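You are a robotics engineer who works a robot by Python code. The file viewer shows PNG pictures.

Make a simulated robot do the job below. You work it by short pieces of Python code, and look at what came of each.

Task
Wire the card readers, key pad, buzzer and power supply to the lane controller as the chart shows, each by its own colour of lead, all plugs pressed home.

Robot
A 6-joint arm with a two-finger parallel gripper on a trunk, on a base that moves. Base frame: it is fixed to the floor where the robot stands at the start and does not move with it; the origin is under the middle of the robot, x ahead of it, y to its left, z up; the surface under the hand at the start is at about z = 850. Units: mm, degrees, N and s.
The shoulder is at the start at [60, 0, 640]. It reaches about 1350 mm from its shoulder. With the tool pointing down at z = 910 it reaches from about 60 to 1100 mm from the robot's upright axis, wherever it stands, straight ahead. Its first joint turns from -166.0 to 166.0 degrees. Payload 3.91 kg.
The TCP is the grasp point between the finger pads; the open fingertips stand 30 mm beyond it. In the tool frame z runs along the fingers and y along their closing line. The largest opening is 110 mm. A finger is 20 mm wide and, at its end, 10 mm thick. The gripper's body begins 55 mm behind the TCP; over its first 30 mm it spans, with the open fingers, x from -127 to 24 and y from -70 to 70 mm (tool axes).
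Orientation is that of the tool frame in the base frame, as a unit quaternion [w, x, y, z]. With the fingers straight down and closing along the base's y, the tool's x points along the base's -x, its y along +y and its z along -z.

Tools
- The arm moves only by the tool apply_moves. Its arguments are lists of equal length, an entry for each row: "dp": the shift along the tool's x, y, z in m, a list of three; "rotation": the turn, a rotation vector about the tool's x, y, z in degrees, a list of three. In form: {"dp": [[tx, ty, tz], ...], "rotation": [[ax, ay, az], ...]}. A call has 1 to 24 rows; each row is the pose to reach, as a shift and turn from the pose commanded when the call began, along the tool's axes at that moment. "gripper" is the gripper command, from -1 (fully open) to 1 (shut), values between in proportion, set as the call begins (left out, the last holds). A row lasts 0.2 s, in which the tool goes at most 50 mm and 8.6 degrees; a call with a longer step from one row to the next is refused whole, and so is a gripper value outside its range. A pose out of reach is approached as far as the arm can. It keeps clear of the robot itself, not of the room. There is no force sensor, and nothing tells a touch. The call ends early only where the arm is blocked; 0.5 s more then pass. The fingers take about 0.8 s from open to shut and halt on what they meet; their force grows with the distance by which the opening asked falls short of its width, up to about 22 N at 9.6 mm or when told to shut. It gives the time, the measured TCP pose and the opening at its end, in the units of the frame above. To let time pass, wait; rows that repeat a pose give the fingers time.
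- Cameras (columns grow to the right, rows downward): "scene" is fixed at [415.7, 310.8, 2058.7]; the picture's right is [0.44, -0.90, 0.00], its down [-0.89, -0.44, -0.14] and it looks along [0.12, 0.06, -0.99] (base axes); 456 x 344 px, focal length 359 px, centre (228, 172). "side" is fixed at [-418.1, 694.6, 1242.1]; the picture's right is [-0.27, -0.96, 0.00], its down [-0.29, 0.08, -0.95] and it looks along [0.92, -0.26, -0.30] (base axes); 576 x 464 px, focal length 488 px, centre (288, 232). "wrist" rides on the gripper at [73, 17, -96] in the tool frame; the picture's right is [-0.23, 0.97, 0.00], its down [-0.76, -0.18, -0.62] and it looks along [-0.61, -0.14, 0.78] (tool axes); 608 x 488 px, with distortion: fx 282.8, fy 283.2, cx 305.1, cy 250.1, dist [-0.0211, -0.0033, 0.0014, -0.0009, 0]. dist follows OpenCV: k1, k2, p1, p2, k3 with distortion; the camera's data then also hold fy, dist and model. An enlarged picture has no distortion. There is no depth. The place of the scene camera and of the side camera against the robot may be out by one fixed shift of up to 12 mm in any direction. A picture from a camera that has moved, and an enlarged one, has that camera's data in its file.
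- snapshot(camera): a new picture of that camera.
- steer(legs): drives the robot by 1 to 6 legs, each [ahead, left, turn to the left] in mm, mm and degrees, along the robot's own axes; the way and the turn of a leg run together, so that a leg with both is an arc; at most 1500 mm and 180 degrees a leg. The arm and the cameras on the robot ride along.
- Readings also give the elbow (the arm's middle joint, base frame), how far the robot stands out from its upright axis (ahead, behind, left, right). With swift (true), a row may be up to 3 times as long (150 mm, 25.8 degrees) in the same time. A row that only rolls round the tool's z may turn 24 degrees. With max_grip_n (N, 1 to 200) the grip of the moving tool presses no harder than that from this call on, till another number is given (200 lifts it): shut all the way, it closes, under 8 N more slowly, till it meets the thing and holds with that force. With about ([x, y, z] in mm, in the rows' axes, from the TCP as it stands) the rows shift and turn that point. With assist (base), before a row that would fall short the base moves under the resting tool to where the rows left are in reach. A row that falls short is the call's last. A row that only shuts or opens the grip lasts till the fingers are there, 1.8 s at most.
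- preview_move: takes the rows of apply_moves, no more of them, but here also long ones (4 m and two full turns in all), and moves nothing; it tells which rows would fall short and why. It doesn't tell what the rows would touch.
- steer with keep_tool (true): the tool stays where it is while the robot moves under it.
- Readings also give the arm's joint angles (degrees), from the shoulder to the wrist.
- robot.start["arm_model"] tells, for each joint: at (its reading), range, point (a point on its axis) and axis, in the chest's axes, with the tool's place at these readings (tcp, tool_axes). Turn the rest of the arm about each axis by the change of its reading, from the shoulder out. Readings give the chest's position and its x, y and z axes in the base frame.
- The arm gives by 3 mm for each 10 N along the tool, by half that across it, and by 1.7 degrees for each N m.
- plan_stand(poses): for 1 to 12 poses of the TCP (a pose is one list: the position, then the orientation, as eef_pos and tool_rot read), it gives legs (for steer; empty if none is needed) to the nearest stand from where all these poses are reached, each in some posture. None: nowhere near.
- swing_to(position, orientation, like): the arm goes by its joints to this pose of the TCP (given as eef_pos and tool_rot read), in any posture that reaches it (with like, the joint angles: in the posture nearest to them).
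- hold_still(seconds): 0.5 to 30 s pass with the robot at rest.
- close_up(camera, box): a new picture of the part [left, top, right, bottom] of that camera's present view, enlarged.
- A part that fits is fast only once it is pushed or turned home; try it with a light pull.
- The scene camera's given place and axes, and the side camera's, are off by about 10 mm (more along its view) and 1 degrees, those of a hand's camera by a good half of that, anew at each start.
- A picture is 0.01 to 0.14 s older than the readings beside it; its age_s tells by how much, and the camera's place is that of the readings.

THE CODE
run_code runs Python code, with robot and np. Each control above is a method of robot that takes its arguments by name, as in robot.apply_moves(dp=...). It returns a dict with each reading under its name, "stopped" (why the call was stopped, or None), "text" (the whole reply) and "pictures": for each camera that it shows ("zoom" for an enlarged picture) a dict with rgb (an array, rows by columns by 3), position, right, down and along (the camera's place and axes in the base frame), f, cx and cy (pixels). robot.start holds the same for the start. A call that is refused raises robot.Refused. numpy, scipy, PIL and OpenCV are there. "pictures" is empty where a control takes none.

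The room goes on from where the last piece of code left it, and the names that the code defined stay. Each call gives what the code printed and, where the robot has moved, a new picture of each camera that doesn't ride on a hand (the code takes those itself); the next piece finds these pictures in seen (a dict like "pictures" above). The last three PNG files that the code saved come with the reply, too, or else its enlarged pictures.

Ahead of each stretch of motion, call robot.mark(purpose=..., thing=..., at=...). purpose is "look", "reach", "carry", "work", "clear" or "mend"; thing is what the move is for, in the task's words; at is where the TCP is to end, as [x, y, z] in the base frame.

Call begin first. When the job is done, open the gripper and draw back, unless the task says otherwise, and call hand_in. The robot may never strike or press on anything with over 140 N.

Request:
begin()

```text
The code runs in /workdir/runs/start0.
t: 0.0
eef_pos: [496.8, 229.5, 1126.2]
tool_rot: [0.0, 0.0, 1.0, 0.0]
finger_gap: 110.1
joint angles: [-27.8, -9.1, 0.0, 93.3, 0.0, 95.7, 27.8]
elbow: [16.4, -21.6, 1234.9]
robot x, y, heading: [-1.8, -0.5, 0.0]
stands out: [626.0, 305.0, 305.0, 305.0]
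chest position: [61.4, 0.8, 639.1]
chest axes: [[1.0, 0.0, -0.0021], [0.0, 1.0, -0.0006], [0.0021, 0.0006, 1.0]]
at 0 s; pictures: scene, side
```

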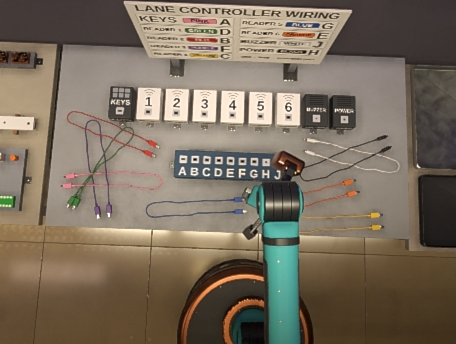

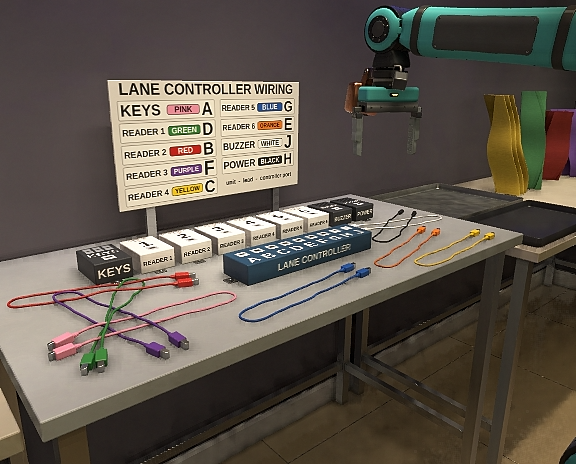

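```python
import json, cv2
from PIL import Image
print(robot.start.keys())
print(robot.start['text'])
print(robot.start['arm_model'])
for k,v in robot.start['pictures'].items():
    print(k,{a:b for a,b in v.items() if a!='rgb'})
def save(p,name):
    Image.fromarray(p['rgb']).save(name)
r=robot.close_up(camera='side',box=[100,70,310,220]); p=r['pictures']['zoom']; save(p,'a.png'); print(p['rgb'].shape,{a:b for a,b in p.items() if a!='rgb'})
r=robot.close_up(camera='scene',box=[50,70,230,230]); save(r['pictures']['zoom'],'b.png')
r=robot.close_up(camera='scene',box=[230,80,410,240]); save(r['pictures']['zoom'],'c.png')
print(r['text'])
```

```text
dict_keys(['stopped', 'text', 't', 'eef_pos', 'tool_rot', 'finger_gap', 'joint angles', 'elbow', 'robot x, y, heading', 'stands out', 'chest position', 'chest axes', 'pictures', 'arm_model'])
t: 0.0
eef_pos: [496.8, 229.5, 1126.2]
tool_rot: [0.0, 0.0, 1.0, 0.0]
finger_gap: 110.1
joint angles: [-27.8, -9.1, 0.0, 93.3, 0.0, 95.7, 27.8]
elbow: [16.4, -21.6, 1234.9]
robot x, y, heading: [-1.8, -0.5, 0.0]
stands out: [626.0, 305.0, 305.0, 305.0]
chest position: [61.4, 0.8, 639.1]
chest axes: [[1.0, 0.0, -0.0021], [0.0, 1.0, -0.0006], [0.0021, 0.0006, 1.0]]
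{'at': [-27.79, -9.12, 0.0, 93.33, -0.02, 95.72, 27.79], 'range': [[-164.0, 164.0], [-84.0, 118.0], [0.0, 0.0], [2.0, 147.0], [-164.0, 164.0], [-115.0, 115.0], [-172.0, 172.0]], 'point': [[-1.0, -0.3, -149.4], [-1.3, -0.4, 0.6], [-26.6, -13.6, 176.2], [-45.3, -23.2, 593.2], [104.6, 55.8, 657.2], [432.0, 228.3, 695.5], [432.3, 228.4, 625.5]], 'axis': [[0.0021, 0.0006, -1.0], [-0.4662, 0.8847, -0.0004], [0.0, 0.0, 0.0], [-0.4662, 0.8847, -0.0004], [0.88, 0.4637, 0.103], [-0.4661, 0.8847, -0.0008], [0.0033, 0.0009, -1.0]], 'slides': [False, False, False, False, False, False, False], 'tcp': [432.7, 228.5, 490.5], 'tool_axes': [[-1.0, 0.0001, -0.0033], [0.0001, 1.0, 0.0009], [0.0033, 0.0009, -1.0]]}
scene {'position': array([ 415.7,  310.8, 2058.7]), 'right': array([ 0.4412, -0.8974,  0.    ]), 'down': array([-0.889 , -0.4371, -0.1367]), 'along': array([ 0.1227,  0.0603, -0.9906]), 'f': 358.9, 'cx': 228.0, 'cy': 172.0, 'age_s': 0.039}
wrist {'position': array([ 424.2,  246.8, 1222.5]), 'right': array([ 0.2281,  0.9736, -0.0011]), 'down': array([ 0.7627, -0.178 ,  0.6217]), 'along': array([ 0.6051, -0.1426, -0.7832]), 'f': 282.8, 'cx': 305.1, 'cy': 250.1, 'fy': 283.2, 'dist': array([-0.0211, -0.0033,  0.0014, -0.0009,  0.    ]), 'model': 'radial', 'age_s': 0.035}
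side {'position': array([-418.1,  694.6, 1242.1]), 'right': array([-0.2746, -0.9616,  0.    ]), 'down': array([-0.2851,  0.0814, -0.955 ]), 'along': array([ 0.9183, -0.2622, -0.2965]), 'f': 488.2, 'cx': 288.0, 'cy': 232.0, 'age_s': 0.038}
(464, 576, 3) {'position': array([-418.1,  694.6, 1242.1]), 'right': array([-0.2746, -0.9616,  0.    ]), 'down': array([-0.2851,  0.0814, -0.955 ]), 'along': array([ 0.9183, -0.2622, -0.2965]), 'f': 1339.0, 'cx': 515.7, 'cy': 470.6, 'age_s': 0.038}
2.15 times; it has an f, cx and cy of its own
at 0 s; pictures: a.png, b.png, c.png
```

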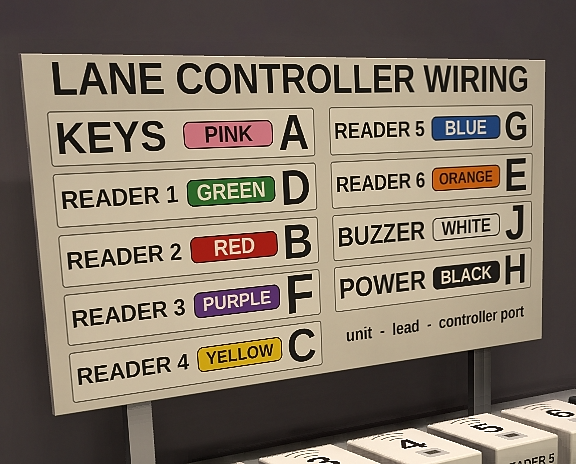

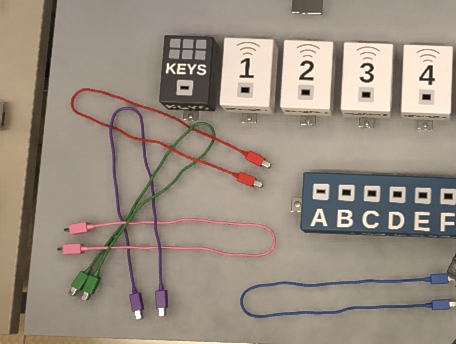

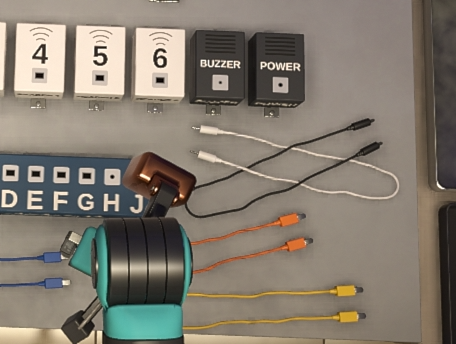

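```python
def zoom(cam,box,name=None):
    r=robot.close_up(camera=cam,box=list(box)); p=r['pictures']['zoom']
    if name: save(p,name)
    return p
def mosaic(ps,name,cols=2):
    ims=[p['rgb'] if isinstance(p,dict) else p for p in ps]
    h=max(i.shape[0] for i in ims); w=max(i.shape[1] for i in ims)
    rows=(len(ims)+cols-1)//cols
    M=np.zeros((h*rows,w*cols,3),np.uint8)
    for k,i in enumerate(ims):
        M[(k//cols)*h:(k//cols)*h+i.shape[0],(k%cols)*w:(k%cols)*w+i.shape[1]]=i
    Image.fromarray(M).save(name)
ps=[zoom('scene',b) for b in ([50,160,126,217],[125,125,201,182],[170,135,246,192],[220,135,296,192],[100,85,176,142],[165,85,241,142])]
mosaic(ps,'a.png',3)
ps=[zoom('scene',b) for b in ([230,85,306,142],[290,90,366,147],[290,125,366,182],[335,120,411,177],[325,175,401,232],[200,175,276,232])]
mosaic(ps,'b.png',3)
ps=[zoom('side',b) for b in ([35,310,131,387],[125,295,221,372],[140,235,236,312],[300,220,396,297])]
mosaic(ps,'c.png',2)
```

```text
at 0 s; pictures: a.png, b.png, c.png
```

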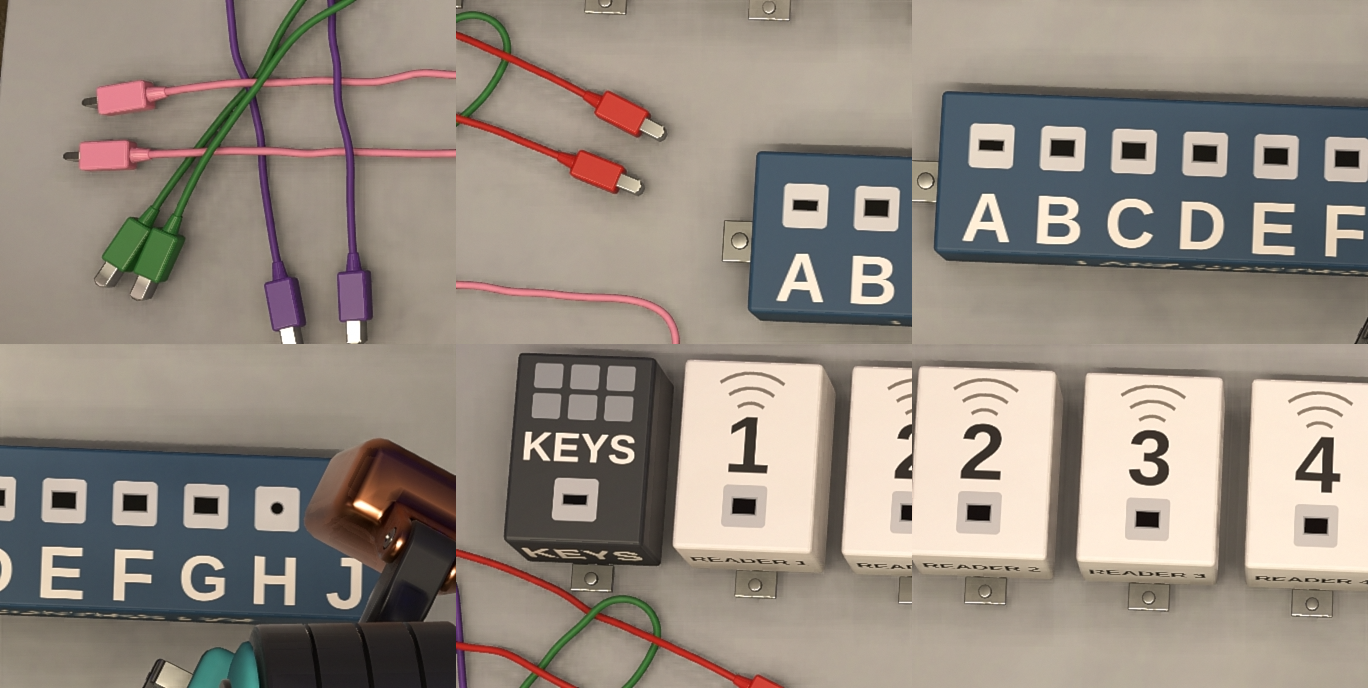

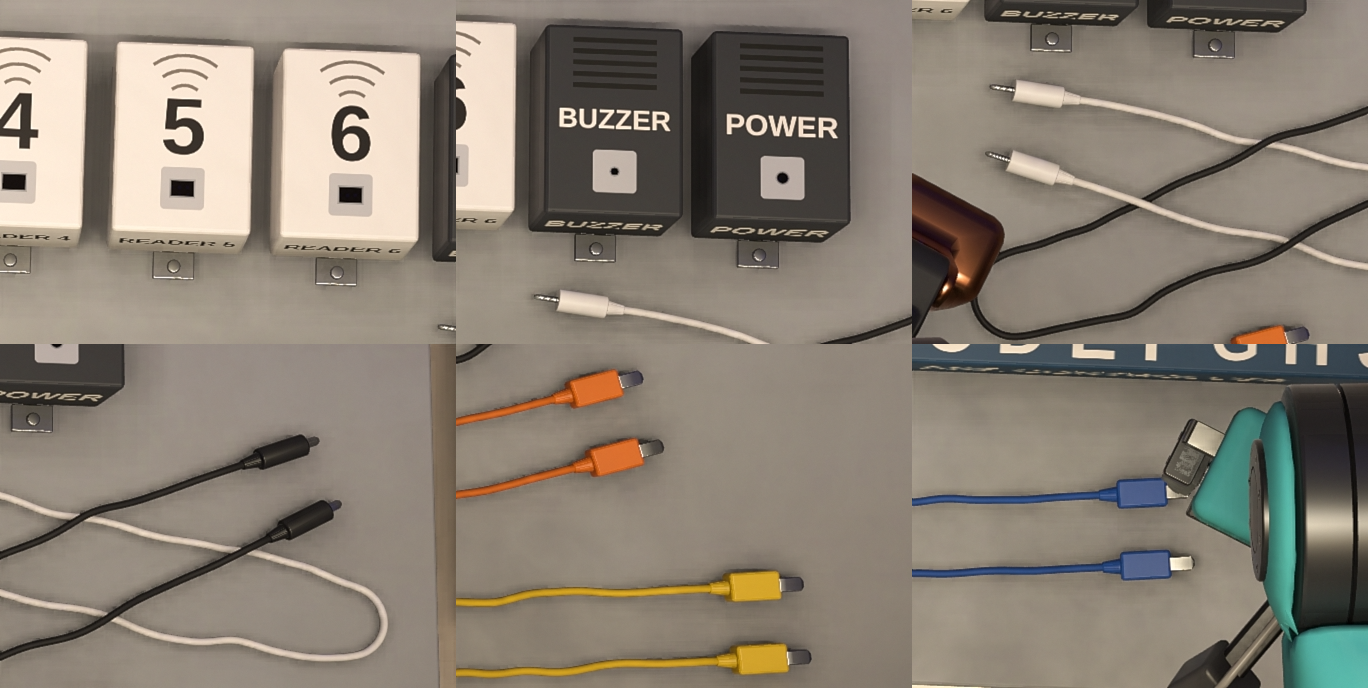

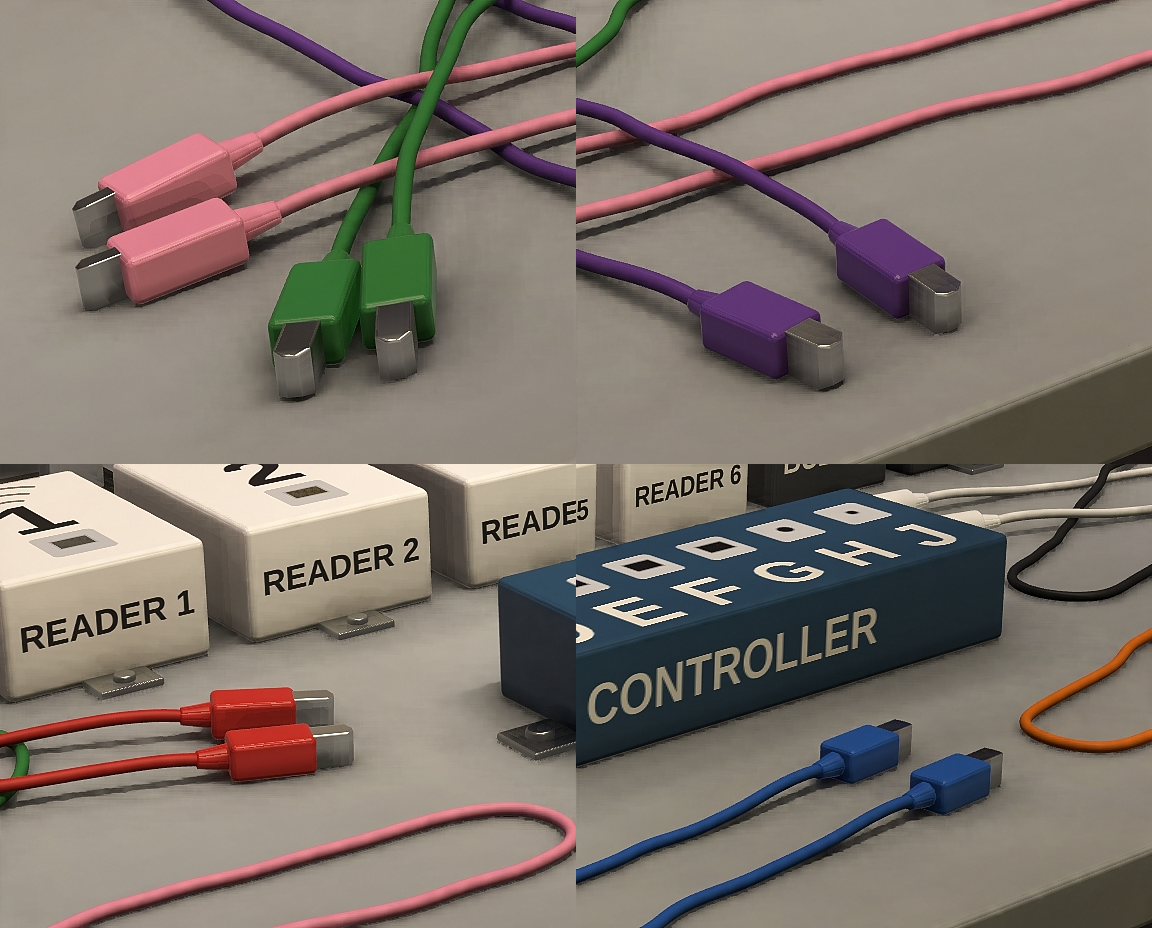

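```python
ps=[zoom('side',[335,50,455,165]),zoom('scene',[235,140,320,245])]
mosaic(ps,'a.png',2)
r=robot.snapshot(camera='wrist'); W0=r['pictures']['wrist']; save(W0,'b.png'); print(r['text'])
for p in ps: print({a:b for a,b in p.items() if a!='rgb'})
```

```text
taken
{'position': array([-418.1,  694.6, 1242.1]), 'right': array([-0.2746, -0.9616,  0.    ]), 'down': array([-0.2851,  0.0814, -0.955 ]), 'along': array([ 0.9183, -0.2622, -0.2965]), 'f': 1969.7, 'cx': -143.7, 'cy': 734.3, 'age_s': 0.038}
{'position': array([ 415.7,  310.8, 2058.7]), 'right': array([ 0.4412, -0.8974,  0.    ]), 'down': array([-0.889 , -0.4371, -0.1367]), 'along': array([ 0.1227,  0.0603, -0.9906]), 'f': 1175.9, 'cx': 65.8, 'cy': 104.8, 'age_s': 0.039}
at 0 s; pictures: a.png, b.png
```

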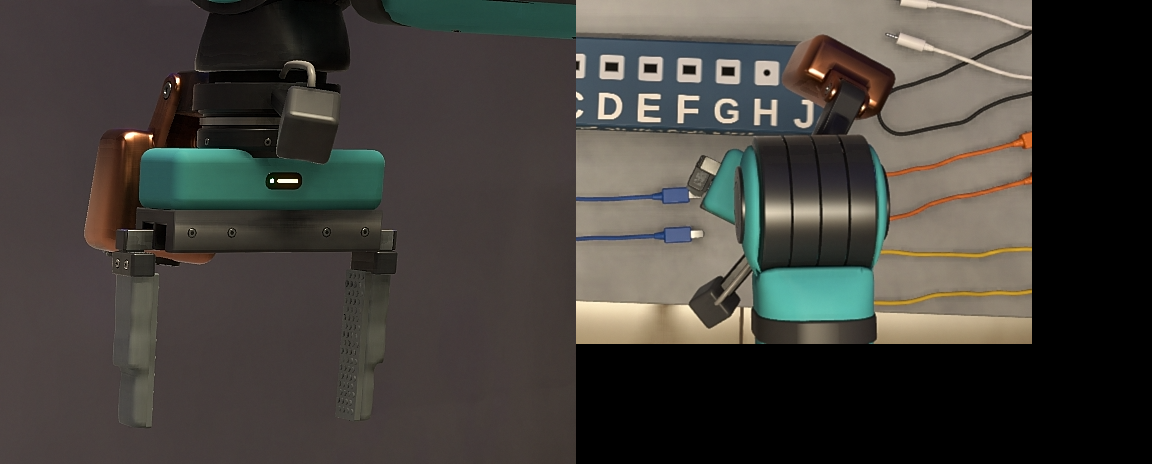

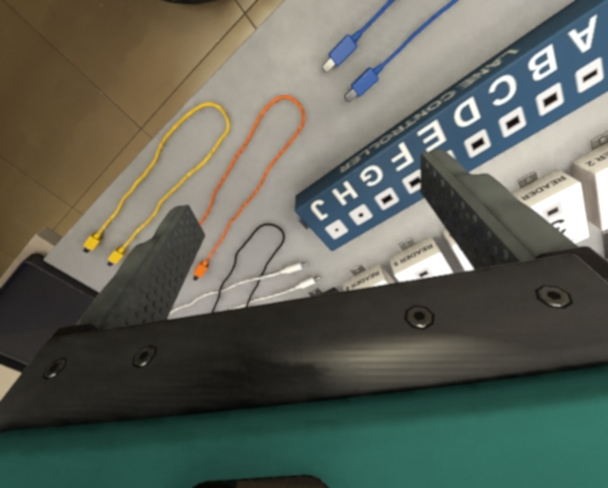

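```python
ps=[zoom('side',b) for b in ([0,265,96,342],[70,265,166,342],[70,305,166,382],[350,190,446,267])]
mosaic(ps,'a.png',2)
ps=[zoom('scene',b) for b in ([60,100,136,157],[70,145,146,202],[300,130,376,187],[270,150,346,207])]
mosaic(ps,'b.png',2)
ps=[zoom('side',[335,55,431,132]),zoom('scene',[255,140,331,197]),zoom('scene',[225,190,301,247]),zoom('side',[335,90,431,167])]
mosaic(ps,'c.png',2); HP=ps
```

```text
at 0 s; pictures: a.png, b.png, c.png
```

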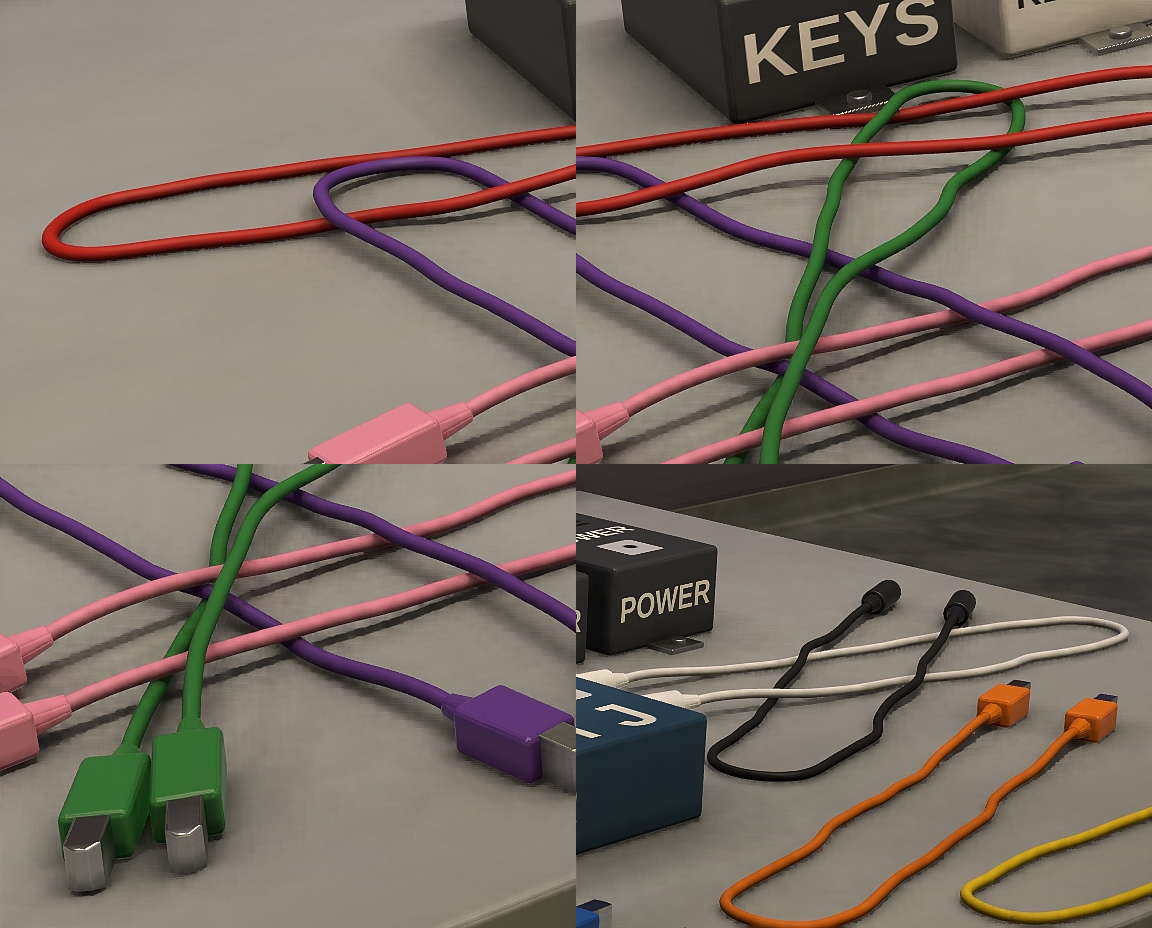

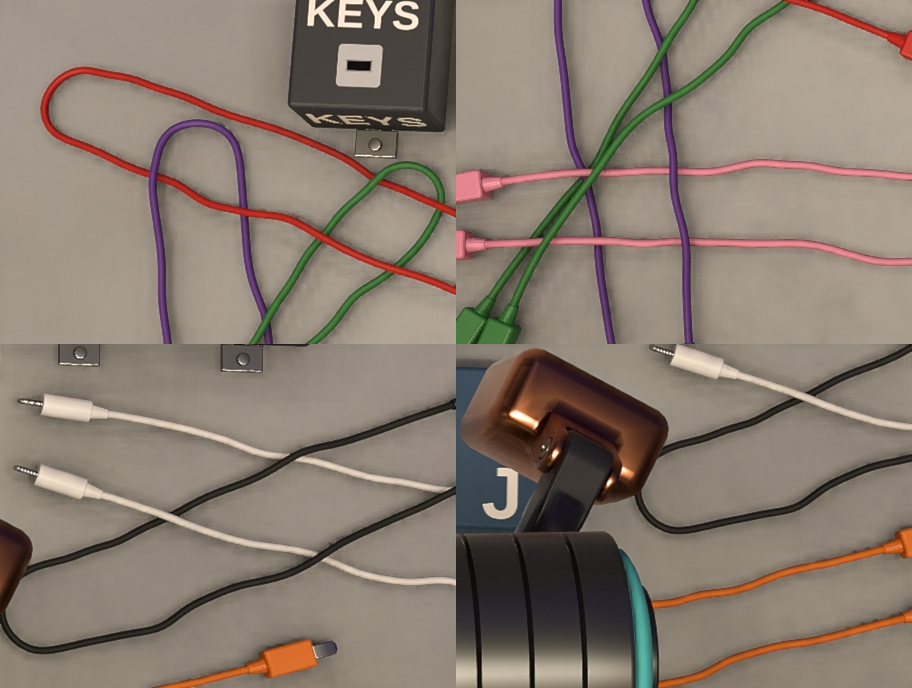

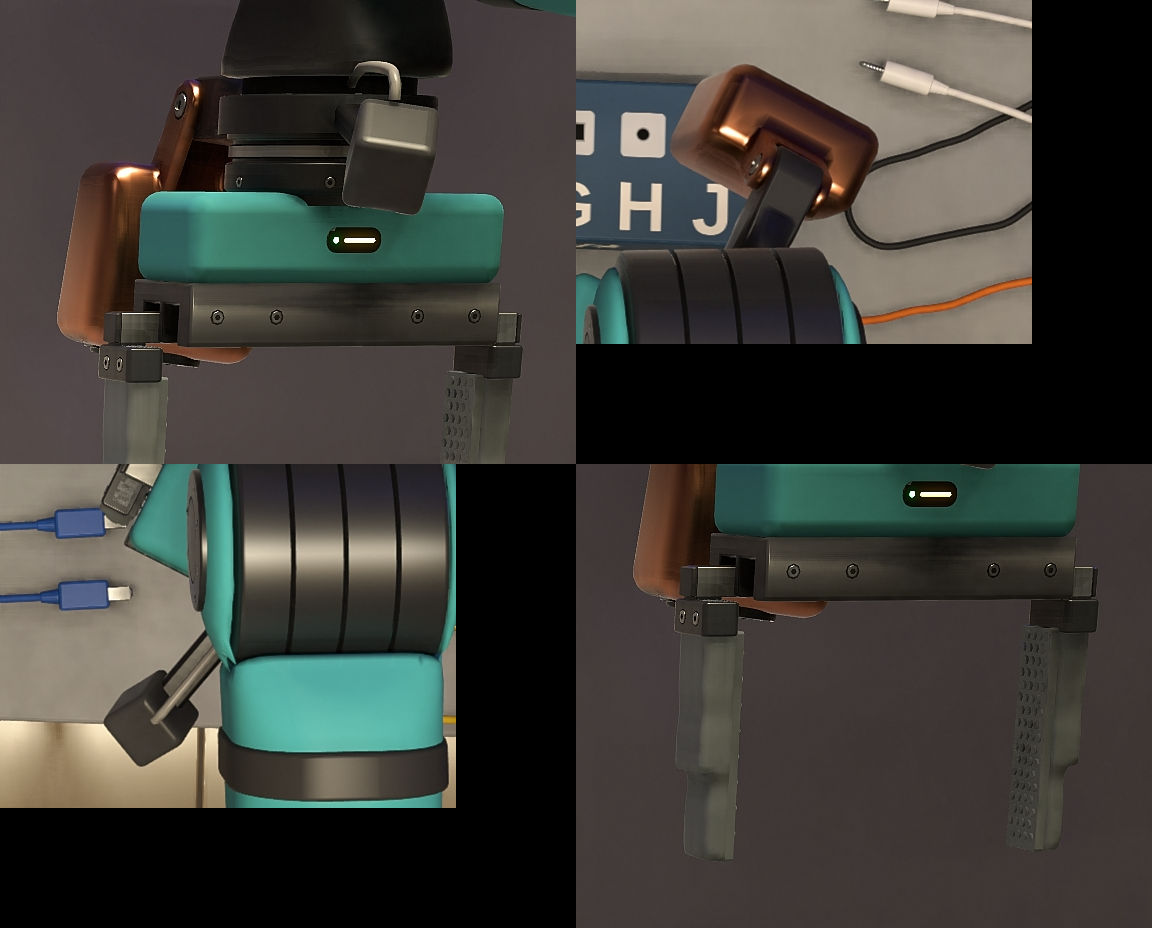

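```python
from scipy.spatial.transform import Rotation as Rot, Slerp
from scipy.optimize import least_squares
np.set_printoptions(precision=3,suppress=True,linewidth=160)
print(repr(robot.start['eef_pos']),repr(robot.start['tool_rot']))
r=robot.snapshot(camera='wrist'); print(r.keys())
ZS={}
ZS['w1']=zoom('wrist',[290,150,440,270]); ZS['w2']=zoom('wrist',[450,50,600,170]); ZS['w3']=zoom('wrist',[120,180,270,300]); ZS['w4']=zoom('wrist',[380,120,530,240])
mosaic([ZS[k] for k in ('w1','w2','w3','w4')],'a.png',2)
print({a:b for a,b in ZS['w1'].items() if a!='rgb'})
ZS['d1']=zoom('side',[70,215,166,292]); ZS['d2']=zoom('side',[160,200,256,277]); ZS['d3']=zoom('side',[220,195,316,272]); ZS['d4']=zoom('side',[290,185,386,262])
mosaic([ZS[k] for k in ('d1','d2','d3','d4')],'b.png',2)
```

```text
[496.8, 229.5, 1126.2] [0.0, 0.0, 1.0, 0.0]
dict_keys(['stopped', 'text', 'taken', 'pictures'])
{'position': array([ 424.2,  246.8, 1222.5]), 'right': array([ 0.228,  0.974, -0.001]), 'down': array([ 0.763, -0.178,  0.622]), 'along': array([ 0.605, -0.143, -0.783]), 'f': 1135.6, 'cx': 60.5, 'cy': 406.1, 'age_s': 0.035}
at 0 s; pictures: a.png, b.png
```

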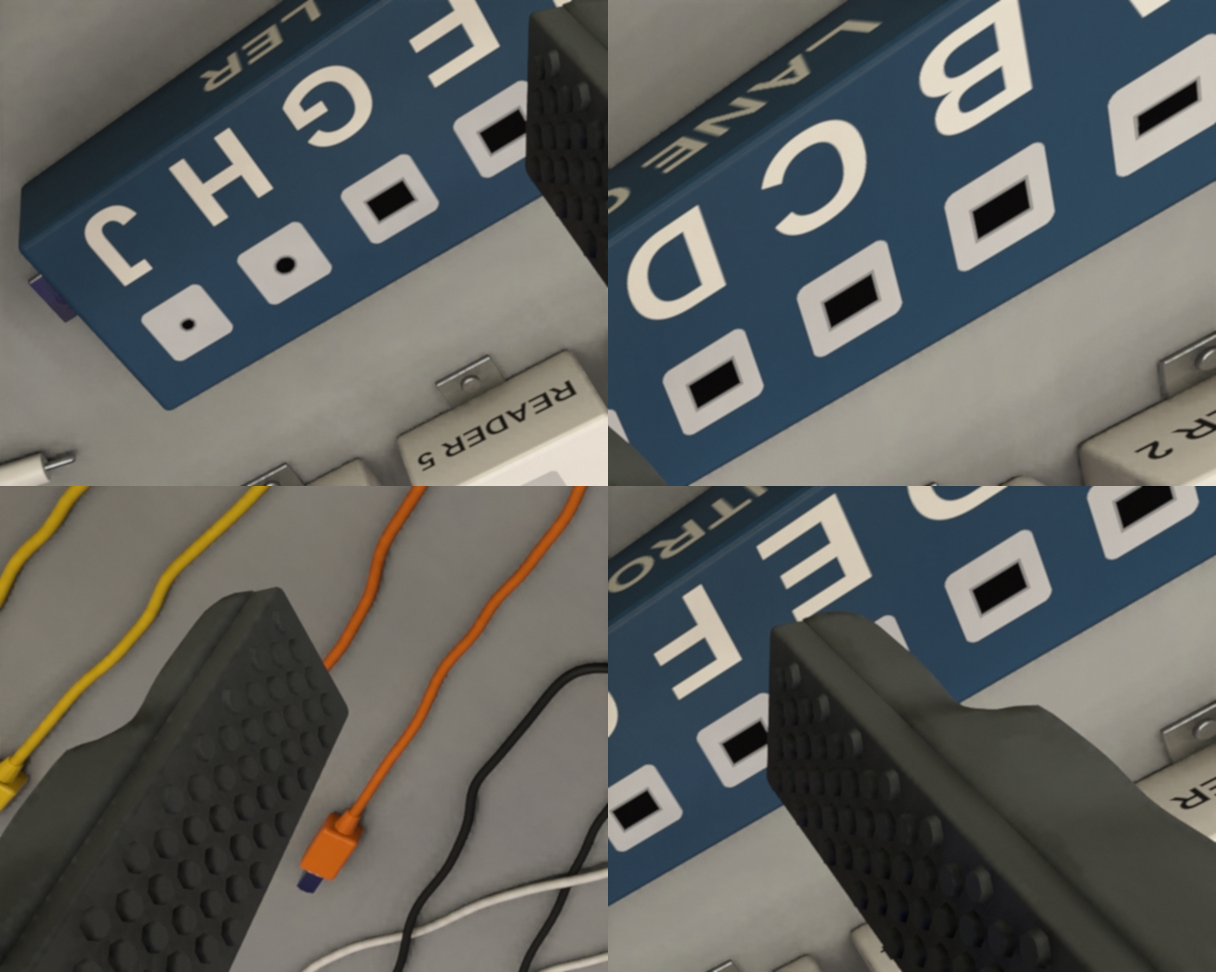

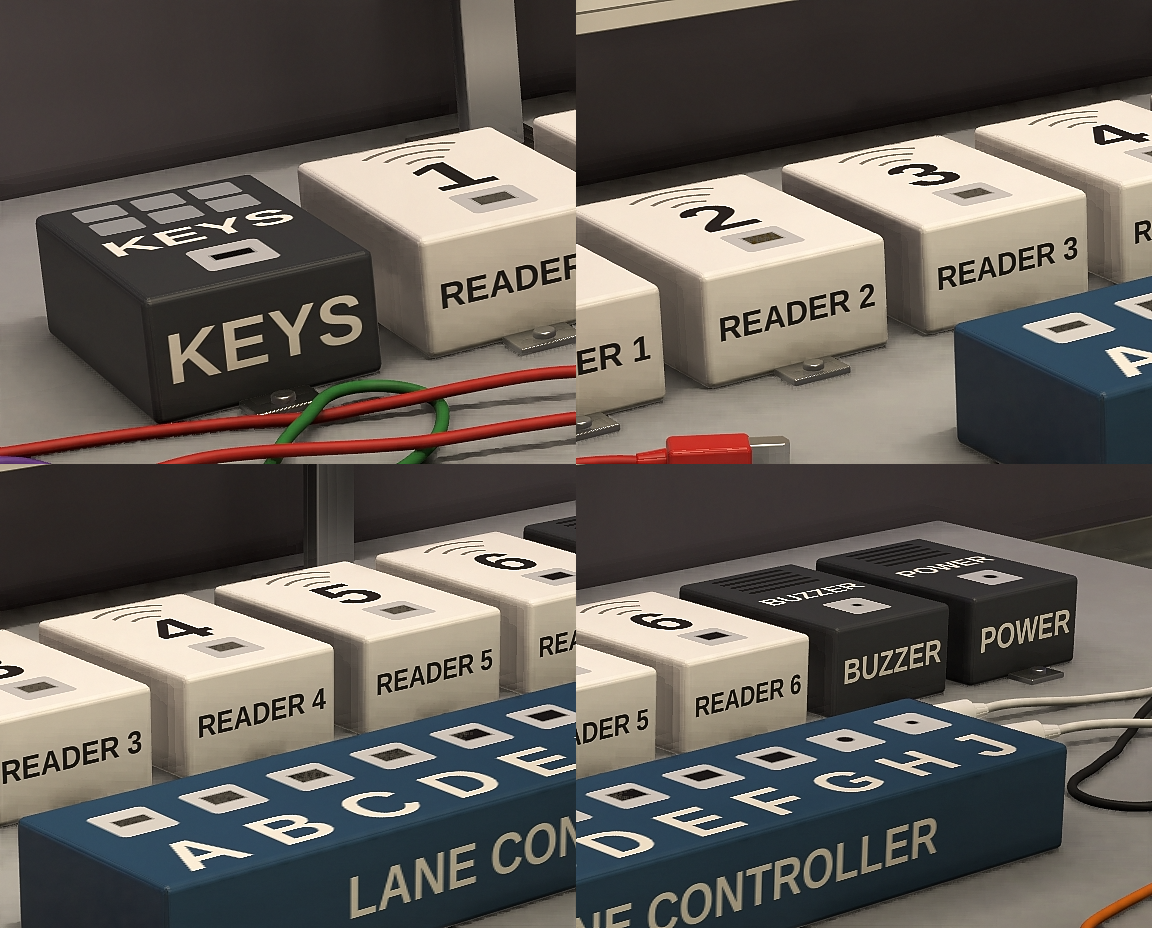

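```python
from scipy import ndimage as ndi
CAM0={k:v for k,v in robot.start['pictures'].items()}
SZ={'scene':(456,344),'side':(576,464),'wrist':(608,488)}
def nrm(p,uv): return np.array([(uv[0]-p['cx'])/p['f'],(uv[1]-p['cy'])/p['f']])
def pix(p,n): n=np.asarray(n); return np.stack([n[...,0]*p['f']+p['cx'],n[...,1]*p['f']+p['cy']],-1)
def n2full(cam,n):
    c=CAM0[cam]; x,y=n
    if cam=='wrist':
        k1,k2,p1,p2,k3=c['dist']; r2=x*x+y*y; d=1+k1*r2+k2*r2*r2
        x,y=x*d+2*p1*x*y+p2*(r2+2*x*x), y*d+p1*(r2+2*y*y)+2*p2*x*y
        return np.array([x*c['f']+c['cx'],y*c['fy']+c['cy']])
    return np.array([x*c['f']+c['cx'],y*c['f']+c['cy']])
def zoomn(cam,n,mag=6):
    W,H=SZ[cam]; w,h=W/mag,H/mag; c=n2full(cam,n)
    l=int(round(np.clip(c[0]-w/2,0,W-w))); t=int(round(np.clip(c[1]-h/2,0,H-h)))
    return zoom(cam,[l,t,int(min(W,l+round(w))),int(min(H,t+round(h)))])
def darkblob(p,uv,rad=14):
    g=p['rgb'].astype(float).mean(2); g=ndi.gaussian_filter(g,0.7)
    x,y=int(round(uv[0])),int(round(uv[1]))
    w=g[max(0,y-5):y+6,max(0,x-5):x+6]; lo=np.percentile(w,10)
    W=g[max(0,y-rad):y+rad+1,max(0,x-rad):x+rad+1]; hi=np.percentile(W,75)
    m=g<(lo+hi)/2; L,n=ndi.label(m)
    j=np.unravel_index(np.argmin(w),w.shape); l=L[max(0,y-5)+j[0],max(0,x-5)+j[1]]
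    ys,xs=np.nonzero(ndi.binary_fill_holes(L==l)); return np.array([xs.mean(),ys.mean()]),len(xs)
names=list('ABCDEFGHJ')+['K','1','2','3','4','5','6','BZ','PW']
# rough places
ap_scene={'A':(183.2,159.2),'B':(195,159.6),'C':(207,160),'D':(218.8,160.5),'E':(230.7,161),'F':(242.4,161.4),'G':(254.2,161.9),'H':(266,162.3),
 'K':(119.8,110.8),'1':(147.9,111.8),'2':(176.1,113),'3':(204.2,114),'4':(232.2,115),'5':(260.2,116.2),'6':(288.2,117.3),'BZ':(316.4,118.4),'PW':(344.4,119.5)}
OBS=[]  # (cam, poseid, point, n, sigma_n)
for k,c in ap_scene.items():
    n=nrm(CAM0['scene'],c); p=zoomn('scene',n); uv,a=darkblob(p,pix(p,n),16)
    OBS.append(('scene',None,k,nrm(p,uv),0.4/p['f'])); print(k,uv-pix(p,n),a,end='; ')
sd={'d1':{'K':(233,255),'1':(495,199)},'d2':{'2':(762-576,239),'3':(978-576,193)},
    'd3':{'4':(223,647-464),'5':(398,610-464),'A':(133,821-464),'B':(224,797-464),'C':(310,776-464),'D':(392,755-464),'E':(471,735-464)},
    'd4':{'6':(711-576,636-464),'BZ':(857-576,605-464),'PW':(992-576,577-464),'F':(703-576,776-464),'G':(776-576,757-464),'H':(845-576,739-464),'J':(912-576,722-464)}}
print()
for z,d in sd.items():
    for k,c in d.items():
        p=ZS[z]; uv,a=darkblob(p,c,12); print(k,uv-c,a,end='; ')
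        if a>700: uv=np.array(c,float)
        OBS.append(('side',None,k,nrm(p,uv),0.6/p['f']))
print()
wd={'w1':{'J':(187,324),'H':(285,265),'G':(390,200)},'w2':{'D':(714-608,382),'C':(850-608,298),'B':(1001-608,207),'A':(1168-608,105)}}
for z,d in wd.items():
    for k,c in d.items():
        p=ZS[z]; uv,a=darkblob(p,c,26); print(k,uv-c,a,end='; ')
        OBS.append(('wrist',0,k,nrm(p,uv),0.5/p['f']))
```

```text
A [-0.294 -1.311] 253; B [ 0.379 -0.975] 388; C [-0.75  -0.739] 390; D [-0.385 -0.933] 395; E [-0.578 -1.259] 393; F [ 0.073 -0.916] 391; G [ 0.189 -1.191] 394; H [ 0.612 -0.813] 109; K [-0.082 -0.437] 231; 1 [0.089 0.015] 362; 2 [-0.192 -0.597] 367; 3 [-0.22  -0.035] 358; 4 [0.315 0.482] 369; 5 [ 0.762 -0.127] 357; 6 [ 0.75  -0.207] 361; BZ [-0.362 -0.37 ] 46; PW [-0.403 -0.383] 97; 
K [-0.95  -1.584] 219; 1 [-2.187 -1.387] 300; 2 [ 0.02  -1.304] 253; 3 [-6.099 -0.194] 222; 4 [ 2.64 -0.8 ] 200; 5 [ 0.532 -0.828] 186; A [-1.422 -0.764] 225; B [-1.644  0.194] 320; C [-1.031 -0.803] 294; D [-0.33 -0.67] 273; E [-0.123 -0.727] 253; 6 [ 1.065 -0.516] 153; BZ [-0.263 -0.526] 19; PW [-2.139 -0.972] 36; F [-0.502 -0.979] 239; G [-0.748 -0.398] 226; H [-0.328 -0.047] 64; J [-0.5  0. ] 30; 
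J [0.625 0.231] 104; H [-0.016 -0.161] 249; G [0.376 0.513] 1000; D [0.158 1.618] 1244; C [0.737 2.528] 1438; B [-0.048  2.062] 1673; A [-0.651  2.789] 1264;
at 0 s; pictures: 059_zoom.png, 060_zoom.png, 061_zoom.png
```

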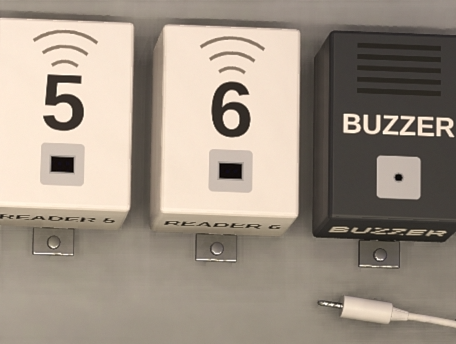

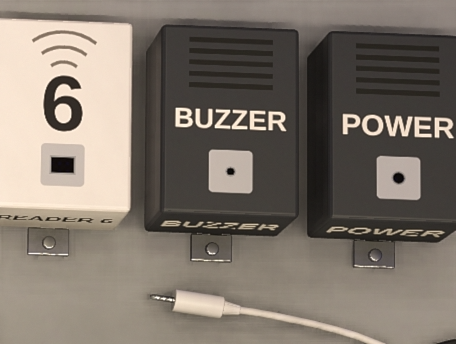

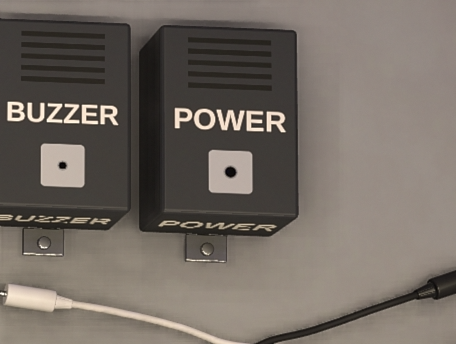

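```python
def q2R(q): return Rot.from_quat([q[1],q[2],q[3],q[0]]).as_matrix()
def R2q(R):
    q=Rot.from_matrix(R).as_quat(); return [float(q[3]),float(q[0]),float(q[1]),float(q[2])]
def camR(p): return np.stack([p['right'],p['down'],p['along']],1)
POSES={0:(np.array(robot.start['eef_pos']),q2R(robot.start['tool_rot']))}
NOM={c:(np.array(CAM0[c]['position']),Rot.from_matrix(camR(CAM0[c])).as_matrix()) for c in ('scene','side')}
p0,R0=POSES[0]
NOM['wrist']=(R0.T@(CAM0['wrist']['position']-p0),Rot.from_matrix(R0.T@camR(CAM0['wrist'])).as_matrix())
print(NOM['wrist'])
ZS['s1']=zoom('wrist',[20,300,170,420]); ZS['s2']=zoom('wrist',[400,260,570,390])
mosaic([ZS['s1'],ZS['s2']],'a.png',2)
Image.fromarray(cv2.resize(HP[3]['rgb'],None,fx=2,fy=2,interpolation=cv2.INTER_CUBIC)).save('b.png')
```

```text
(array([ 72.6,  17.3, -96.3]), array([[-0.228, -0.763, -0.605],
       [ 0.974, -0.178, -0.143],
       [ 0.001, -0.622,  0.783]]))
at 0 s; pictures: a.png, b.png
```

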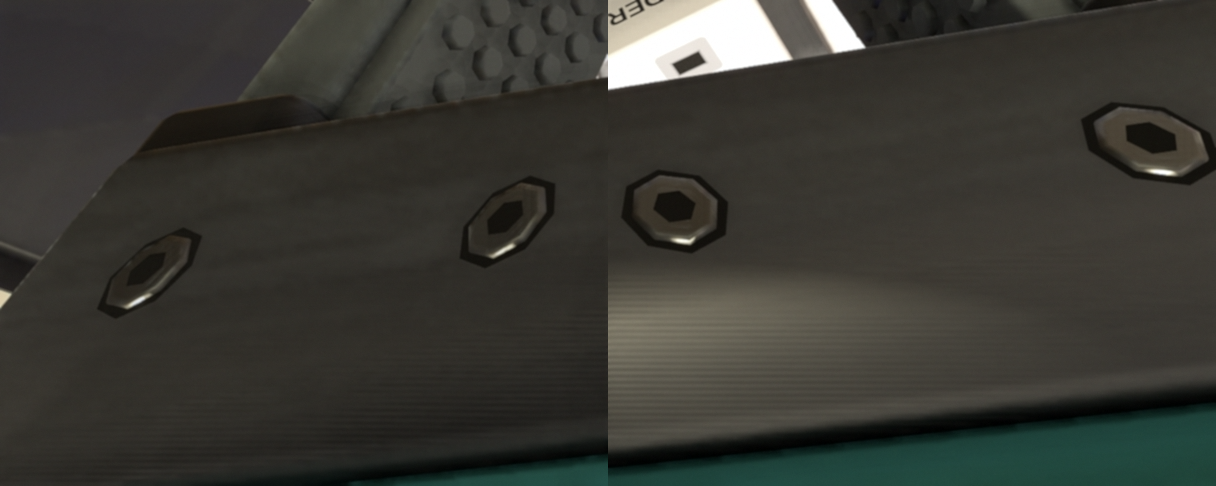

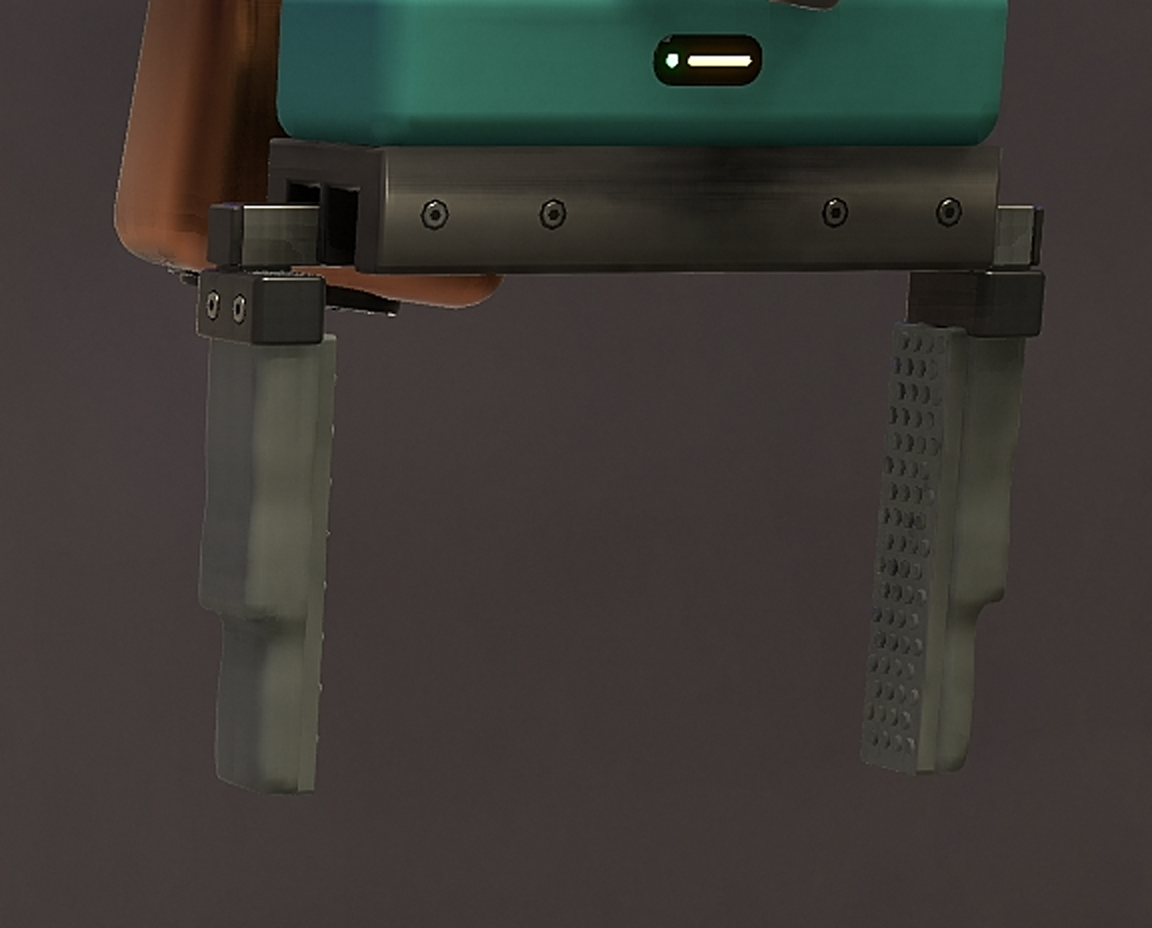

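```python
def addobs(cam,pid,pt,p,uv,s=0.7): OBS.append((cam,pid,pt,nrm(p,uv),s/p['f']))
for k,uv in {'s+2':(434,214),'s+1':(552,214),'s-1':(835,213),'s-2':(948,212),'f++':(314,793),'f+-':(917,773),'f--':(862,762)}.items():
    addobs('side',0,k,HP[3],(np.array(uv)+.5)/2-.5,0.6 if k[0]=='s' else 1.2)
addobs('wrist',0,'s-2',ZS['s1'],(146,268),1.5);addobs('wrist',0,'s-1',ZS['s1'],(505,216),1.5)
addobs('wrist',0,'s+1',ZS['s2'],(66,206),1.5);addobs('wrist',0,'s+2',ZS['s2'],(543,137),1.5)
addobs('wrist',0,'5',ZS['s2'],(81,62),1)
addobs('wrist',0,'f+-',ZS['w3'],(278,100),3);addobs('wrist',0,'f--',ZS['w3'],(350,226),3)
addobs('wrist',0,'f++',ZS['w4'],(163,141),3);addobs('wrist',0,'f-+',ZS['w4'],(160,292),3)
CTRL=list('ABCDEFGHJ'); UNITS=['K','1','2','3','4','5','6','BZ','PW']
CAL={}; EXTRA={}   # EXTRA: free world points name->init
def unpack(x):
    d={}; i=0
    for c in ('scene','side','wrist'):
        d[c]=(NOM[c][0]+x[i:i+3], NOM[c][1]@Rot.from_rotvec(np.radians(x[i+3:i+6])).as_matrix()); i+=6
    cx,cy,cz,ca,cp,ux,uy,uz,ua,up=x[i:i+10]; i+=10
    P={}
    for j,k in enumerate(CTRL): P[k]=np.array([cx+j*cp*np.cos(np.radians(ca)),cy+j*cp*np.sin(np.radians(ca)),cz])
    for j,k in enumerate(UNITS): P[k]=np.array([ux+j*up*np.cos(np.radians(ua)),uy+j*up*np.sin(np.radians(ua)),uz])
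    dev=x[i:i+36].reshape(18,2); i+=36
    for j,k in enumerate(CTRL+UNITS): P[k]=P[k]+np.r_[dev[j],0]
    sx,sz,s1,s2,fx,fy,fz=x[i:i+7]; i+=7
    T={'s+2':[sx,s2,sz],'s+1':[sx,s1,sz],'s-1':[sx,-s1,sz],'s-2':[sx,-s2,sz],'f++':[fx,fy,fz],'f+-':[fx,-fy,fz],'f--':[-fx,-fy,fz],'f-+':[-fx,fy,fz]}
    for k in EXTRA: P[k]=x[i:i+3]; i+=3
    PS={}
    for k in POSES:
        PS[k]=(POSES[k][0]+x[i:i+3],POSES[k][1]@Rot.from_rotvec(np.radians(x[i+3:i+6])).as_matrix()); i+=6
    d.update(P=P,T={k:np.array(v) for k,v in T.items()},PS=PS); return d
def obsres(d,o):
    cam,pid,pt,n,s=o
    X=d['P'][pt] if pt in d['P'] else d['PS'][pid][0]+d['PS'][pid][1]@d['T'][pt]
    c,R=d[cam]
    if cam=='wrist': p,Rt=d['PS'][pid]; c=p+Rt@c; R=Rt@R
    y=R.T@(X-c); return (y[:2]/y[2]-n)/s
SP,SR=0.5,0.12
def resid(x):
    d=unpack(x); r=[obsres(d,o) for o in OBS]
    r+= [x[0:3]/10,x[3:6]/1,x[6:9]/10,x[9:12]/1,x[12:15]/5,x[15:18]/0.6,[(x[20]-x[25])/1.0],x[28:64]/0.3,[(x[68]-9.7)/0.4,(x[69]-55)/0.3,(x[70]-30)/0.4]]
    e=x[71+3*len(EXTRA):].reshape(-1,6); r+=[(e[:,:3]/SP).ravel(),(e[:,3:]/SR).ravel()]
    return np.concatenate([np.ravel(a) for a in r])
XB=np.r_[np.zeros(18),[540,500,892,-65,38,600,750,892,-65,90],np.zeros(36),[20,-64,28,52,10,55,30]]
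def BA(verbose=True):
    global XB,CAL
    x0=np.r_[XB[:71],np.concatenate([EXTRA[k] for k in EXTRA]) if EXTRA else [],np.zeros(6*len(POSES))]
    s=least_squares(resid,x0,loss='soft_l1',f_scale=2.5,x_scale='jac'); XB=s.x; CAL=unpack(XB)
    for k in EXTRA: EXTRA[k]=CAL['P'][k].copy()
    sd=np.sqrt(np.diag(np.linalg.inv(s.jac.T@s.jac)))
    if verbose:
        print('cost',s.cost,len(s.fun)); print('cams',XB[:18].reshape(3,6)); print('sd',sd[:18].reshape(3,6)); print('rows',XB[18:28],sd[18:28]); print('tool',XB[64:71])
        print('bad',[(o[0],o[1],o[2],np.round(obsres(CAL,o),1)) for o in OBS if np.abs(obsres(CAL,o)).max()>2.5])
BA()
print(XB[28:64].reshape(18,2).T)
```

```text
cost 9.01417466712447 180
cams [[  1.572   1.537  -5.54   -0.378   0.489  -0.607]
 [  8.366  -9.567 -11.874   0.477  -0.301  -0.522]
 [ -9.37   -2.117   3.808  -0.074   0.323   0.131]]
sd [[6.298 3.229 5.205 0.342 0.133 0.156]
 [4.968 3.485 2.54  0.161 0.16  0.133]
 [0.668 0.17  0.799 0.249 0.101 0.07 ]]
rows [530.472 520.366 895.453 -65.41   38.727 579.474 783.12  895.491 -65.404  93.345] [1.275 1.658 1.479 0.164 0.21  1.749 2.999 1.788 0.163 0.504]
tool [ 23.178 -63.414  25.033  45.623   9.595  55.413  29.951]
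bad []
[[ 0.024  0.01  -0.012 -0.038  0.021 -0.012 -0.029  0.007  0.028 -0.018 -0.     0.016  0.002  0.022 -0.009 -0.013  0.013 -0.011]
 [ 0.028 -0.017  0.011 -0.018 -0.043  0.019  0.021 -0.009  0.008  0.025  0.017 -0.027 -0.019 -0.001 -0.044  0.023  0.02   0.004]]
at 0 s; pictures: none, as the robot has not moved
```

```python
ang=np.radians(-65.405); U=np.array([np.cos(ang),np.sin(ang),0]); V=np.array([-np.sin(ang),np.cos(ang),0]); Z=np.array([0,0,1.])
O=np.r_[CAL['P']['A'][:2],0]; TB=np.stack([U,V,Z],1)
def t2b(t): return O+TB@np.asarray(t,float)
def b2t(p): return TB.T@(np.asarray(p,float)-O)
STATE={'pose':POSES[0]}
def campose(cam,pose=None):
    c,R=CAL[cam]
    if cam=='wrist':
        p,Rt=pose if pose is not None else STATE['pose']; return p+Rt@c,Rt@R
    return c,R
def Zm(cam,box=None,X=None,mag=6):
    if box is None:
        c,R=campose(cam); y=R.T@(np.asarray(X)-c); p=zoomn(cam,y[:2]/y[2],mag)
    else: p=zoom(cam,box)
    p=dict(p); p['cam']=cam; p['pose']=STATE['pose']; return p
def tag(p,cam,pose=None): p['cam']=cam; p['pose']=pose or STATE['pose']; return p
def proj(p,X):
    c,R=campose(p['cam'],p['pose']); y=(np.asarray(X,float)-c)@R; return pix(p,y[...,:2]/y[...,2:])
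def ray(p,uv):
    c,R=campose(p['cam'],p['pose']); d=R@np.r_[nrm(p,uv),1]; return c,d/np.linalg.norm(d)
def onz(p,uv,z):
    c,d=ray(p,uv); return c+d*(z-c[2])/d[2]
def tri(*a):
    A=np.zeros((3,3)); b=np.zeros(3); rs=[ray(p,uv) for p,uv in a]
    for c,d in rs: M=np.eye(3)-np.outer(d,d); A+=M; b+=M@c
    X=np.linalg.solve(A,b); return X,[float(np.linalg.norm(np.cross(X-c,d))) for c,d in rs]
for k in ZS: tag(ZS[k],'side' if k[0]=='d' else 'wrist')
for p,c in zip(HP,('side','scene','scene','side')): tag(p,c)
print({k:np.round(b2t(v),1) for k,v in CAL['P'].items()})
print('robot',b2t([0,0,0]),'scene',b2t(CAL['scene'][0]),'side',b2t(CAL['side'][0]))
def big(p,s=2): return cv2.resize(p['rgb'],None,fx=s,fy=s,interpolation=cv2.INTER_CUBIC)
A1=Zm('scene',[70,175,146,232]); A2=Zm('side',[125,295,221,372])
mosaic([big(A1),big(A2)],'a.png',2)
```

```text
{'A': array([  0. ,   0. , 895.5]), 'B': array([ 38.8,  -0. , 895.5]), 'C': array([ 77.5,  -0. , 895.5]), 'D': array([116.2,  -0.1, 895.5]), 'E': array([155. ,  -0. , 895.5]), 'F': array([193.6,  -0.1, 895.5]), 'G': array([232.3,  -0.1, 895.5]), 'H': array([271.1,  -0.1, 895.5]), 'J': array([309.8,  -0. , 895.5]), 'K': array([-218.5,  153.9,  895.5]), '1': array([-125.2,  153.9,  895.5]), '2': array([-31.8, 153.9, 895.5]), '3': array([ 61.5, 153.9, 895.5]), '4': array([154.9, 153.9, 895.5]), '5': array([248.3, 153.9, 895.5]), '6': array([341.5, 153.9, 895.5]), 'BZ': array([434.9, 153.9, 895.5]), 'PW': array([528.3, 153.9, 895.5])}
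robot [ 252.387 -698.954    0.   ] scene [ 142.057 -189.545 2053.16 ] side [-541.027 -786.403 1230.226]
at 0 s; pictures: none, as the robot has not moved
```

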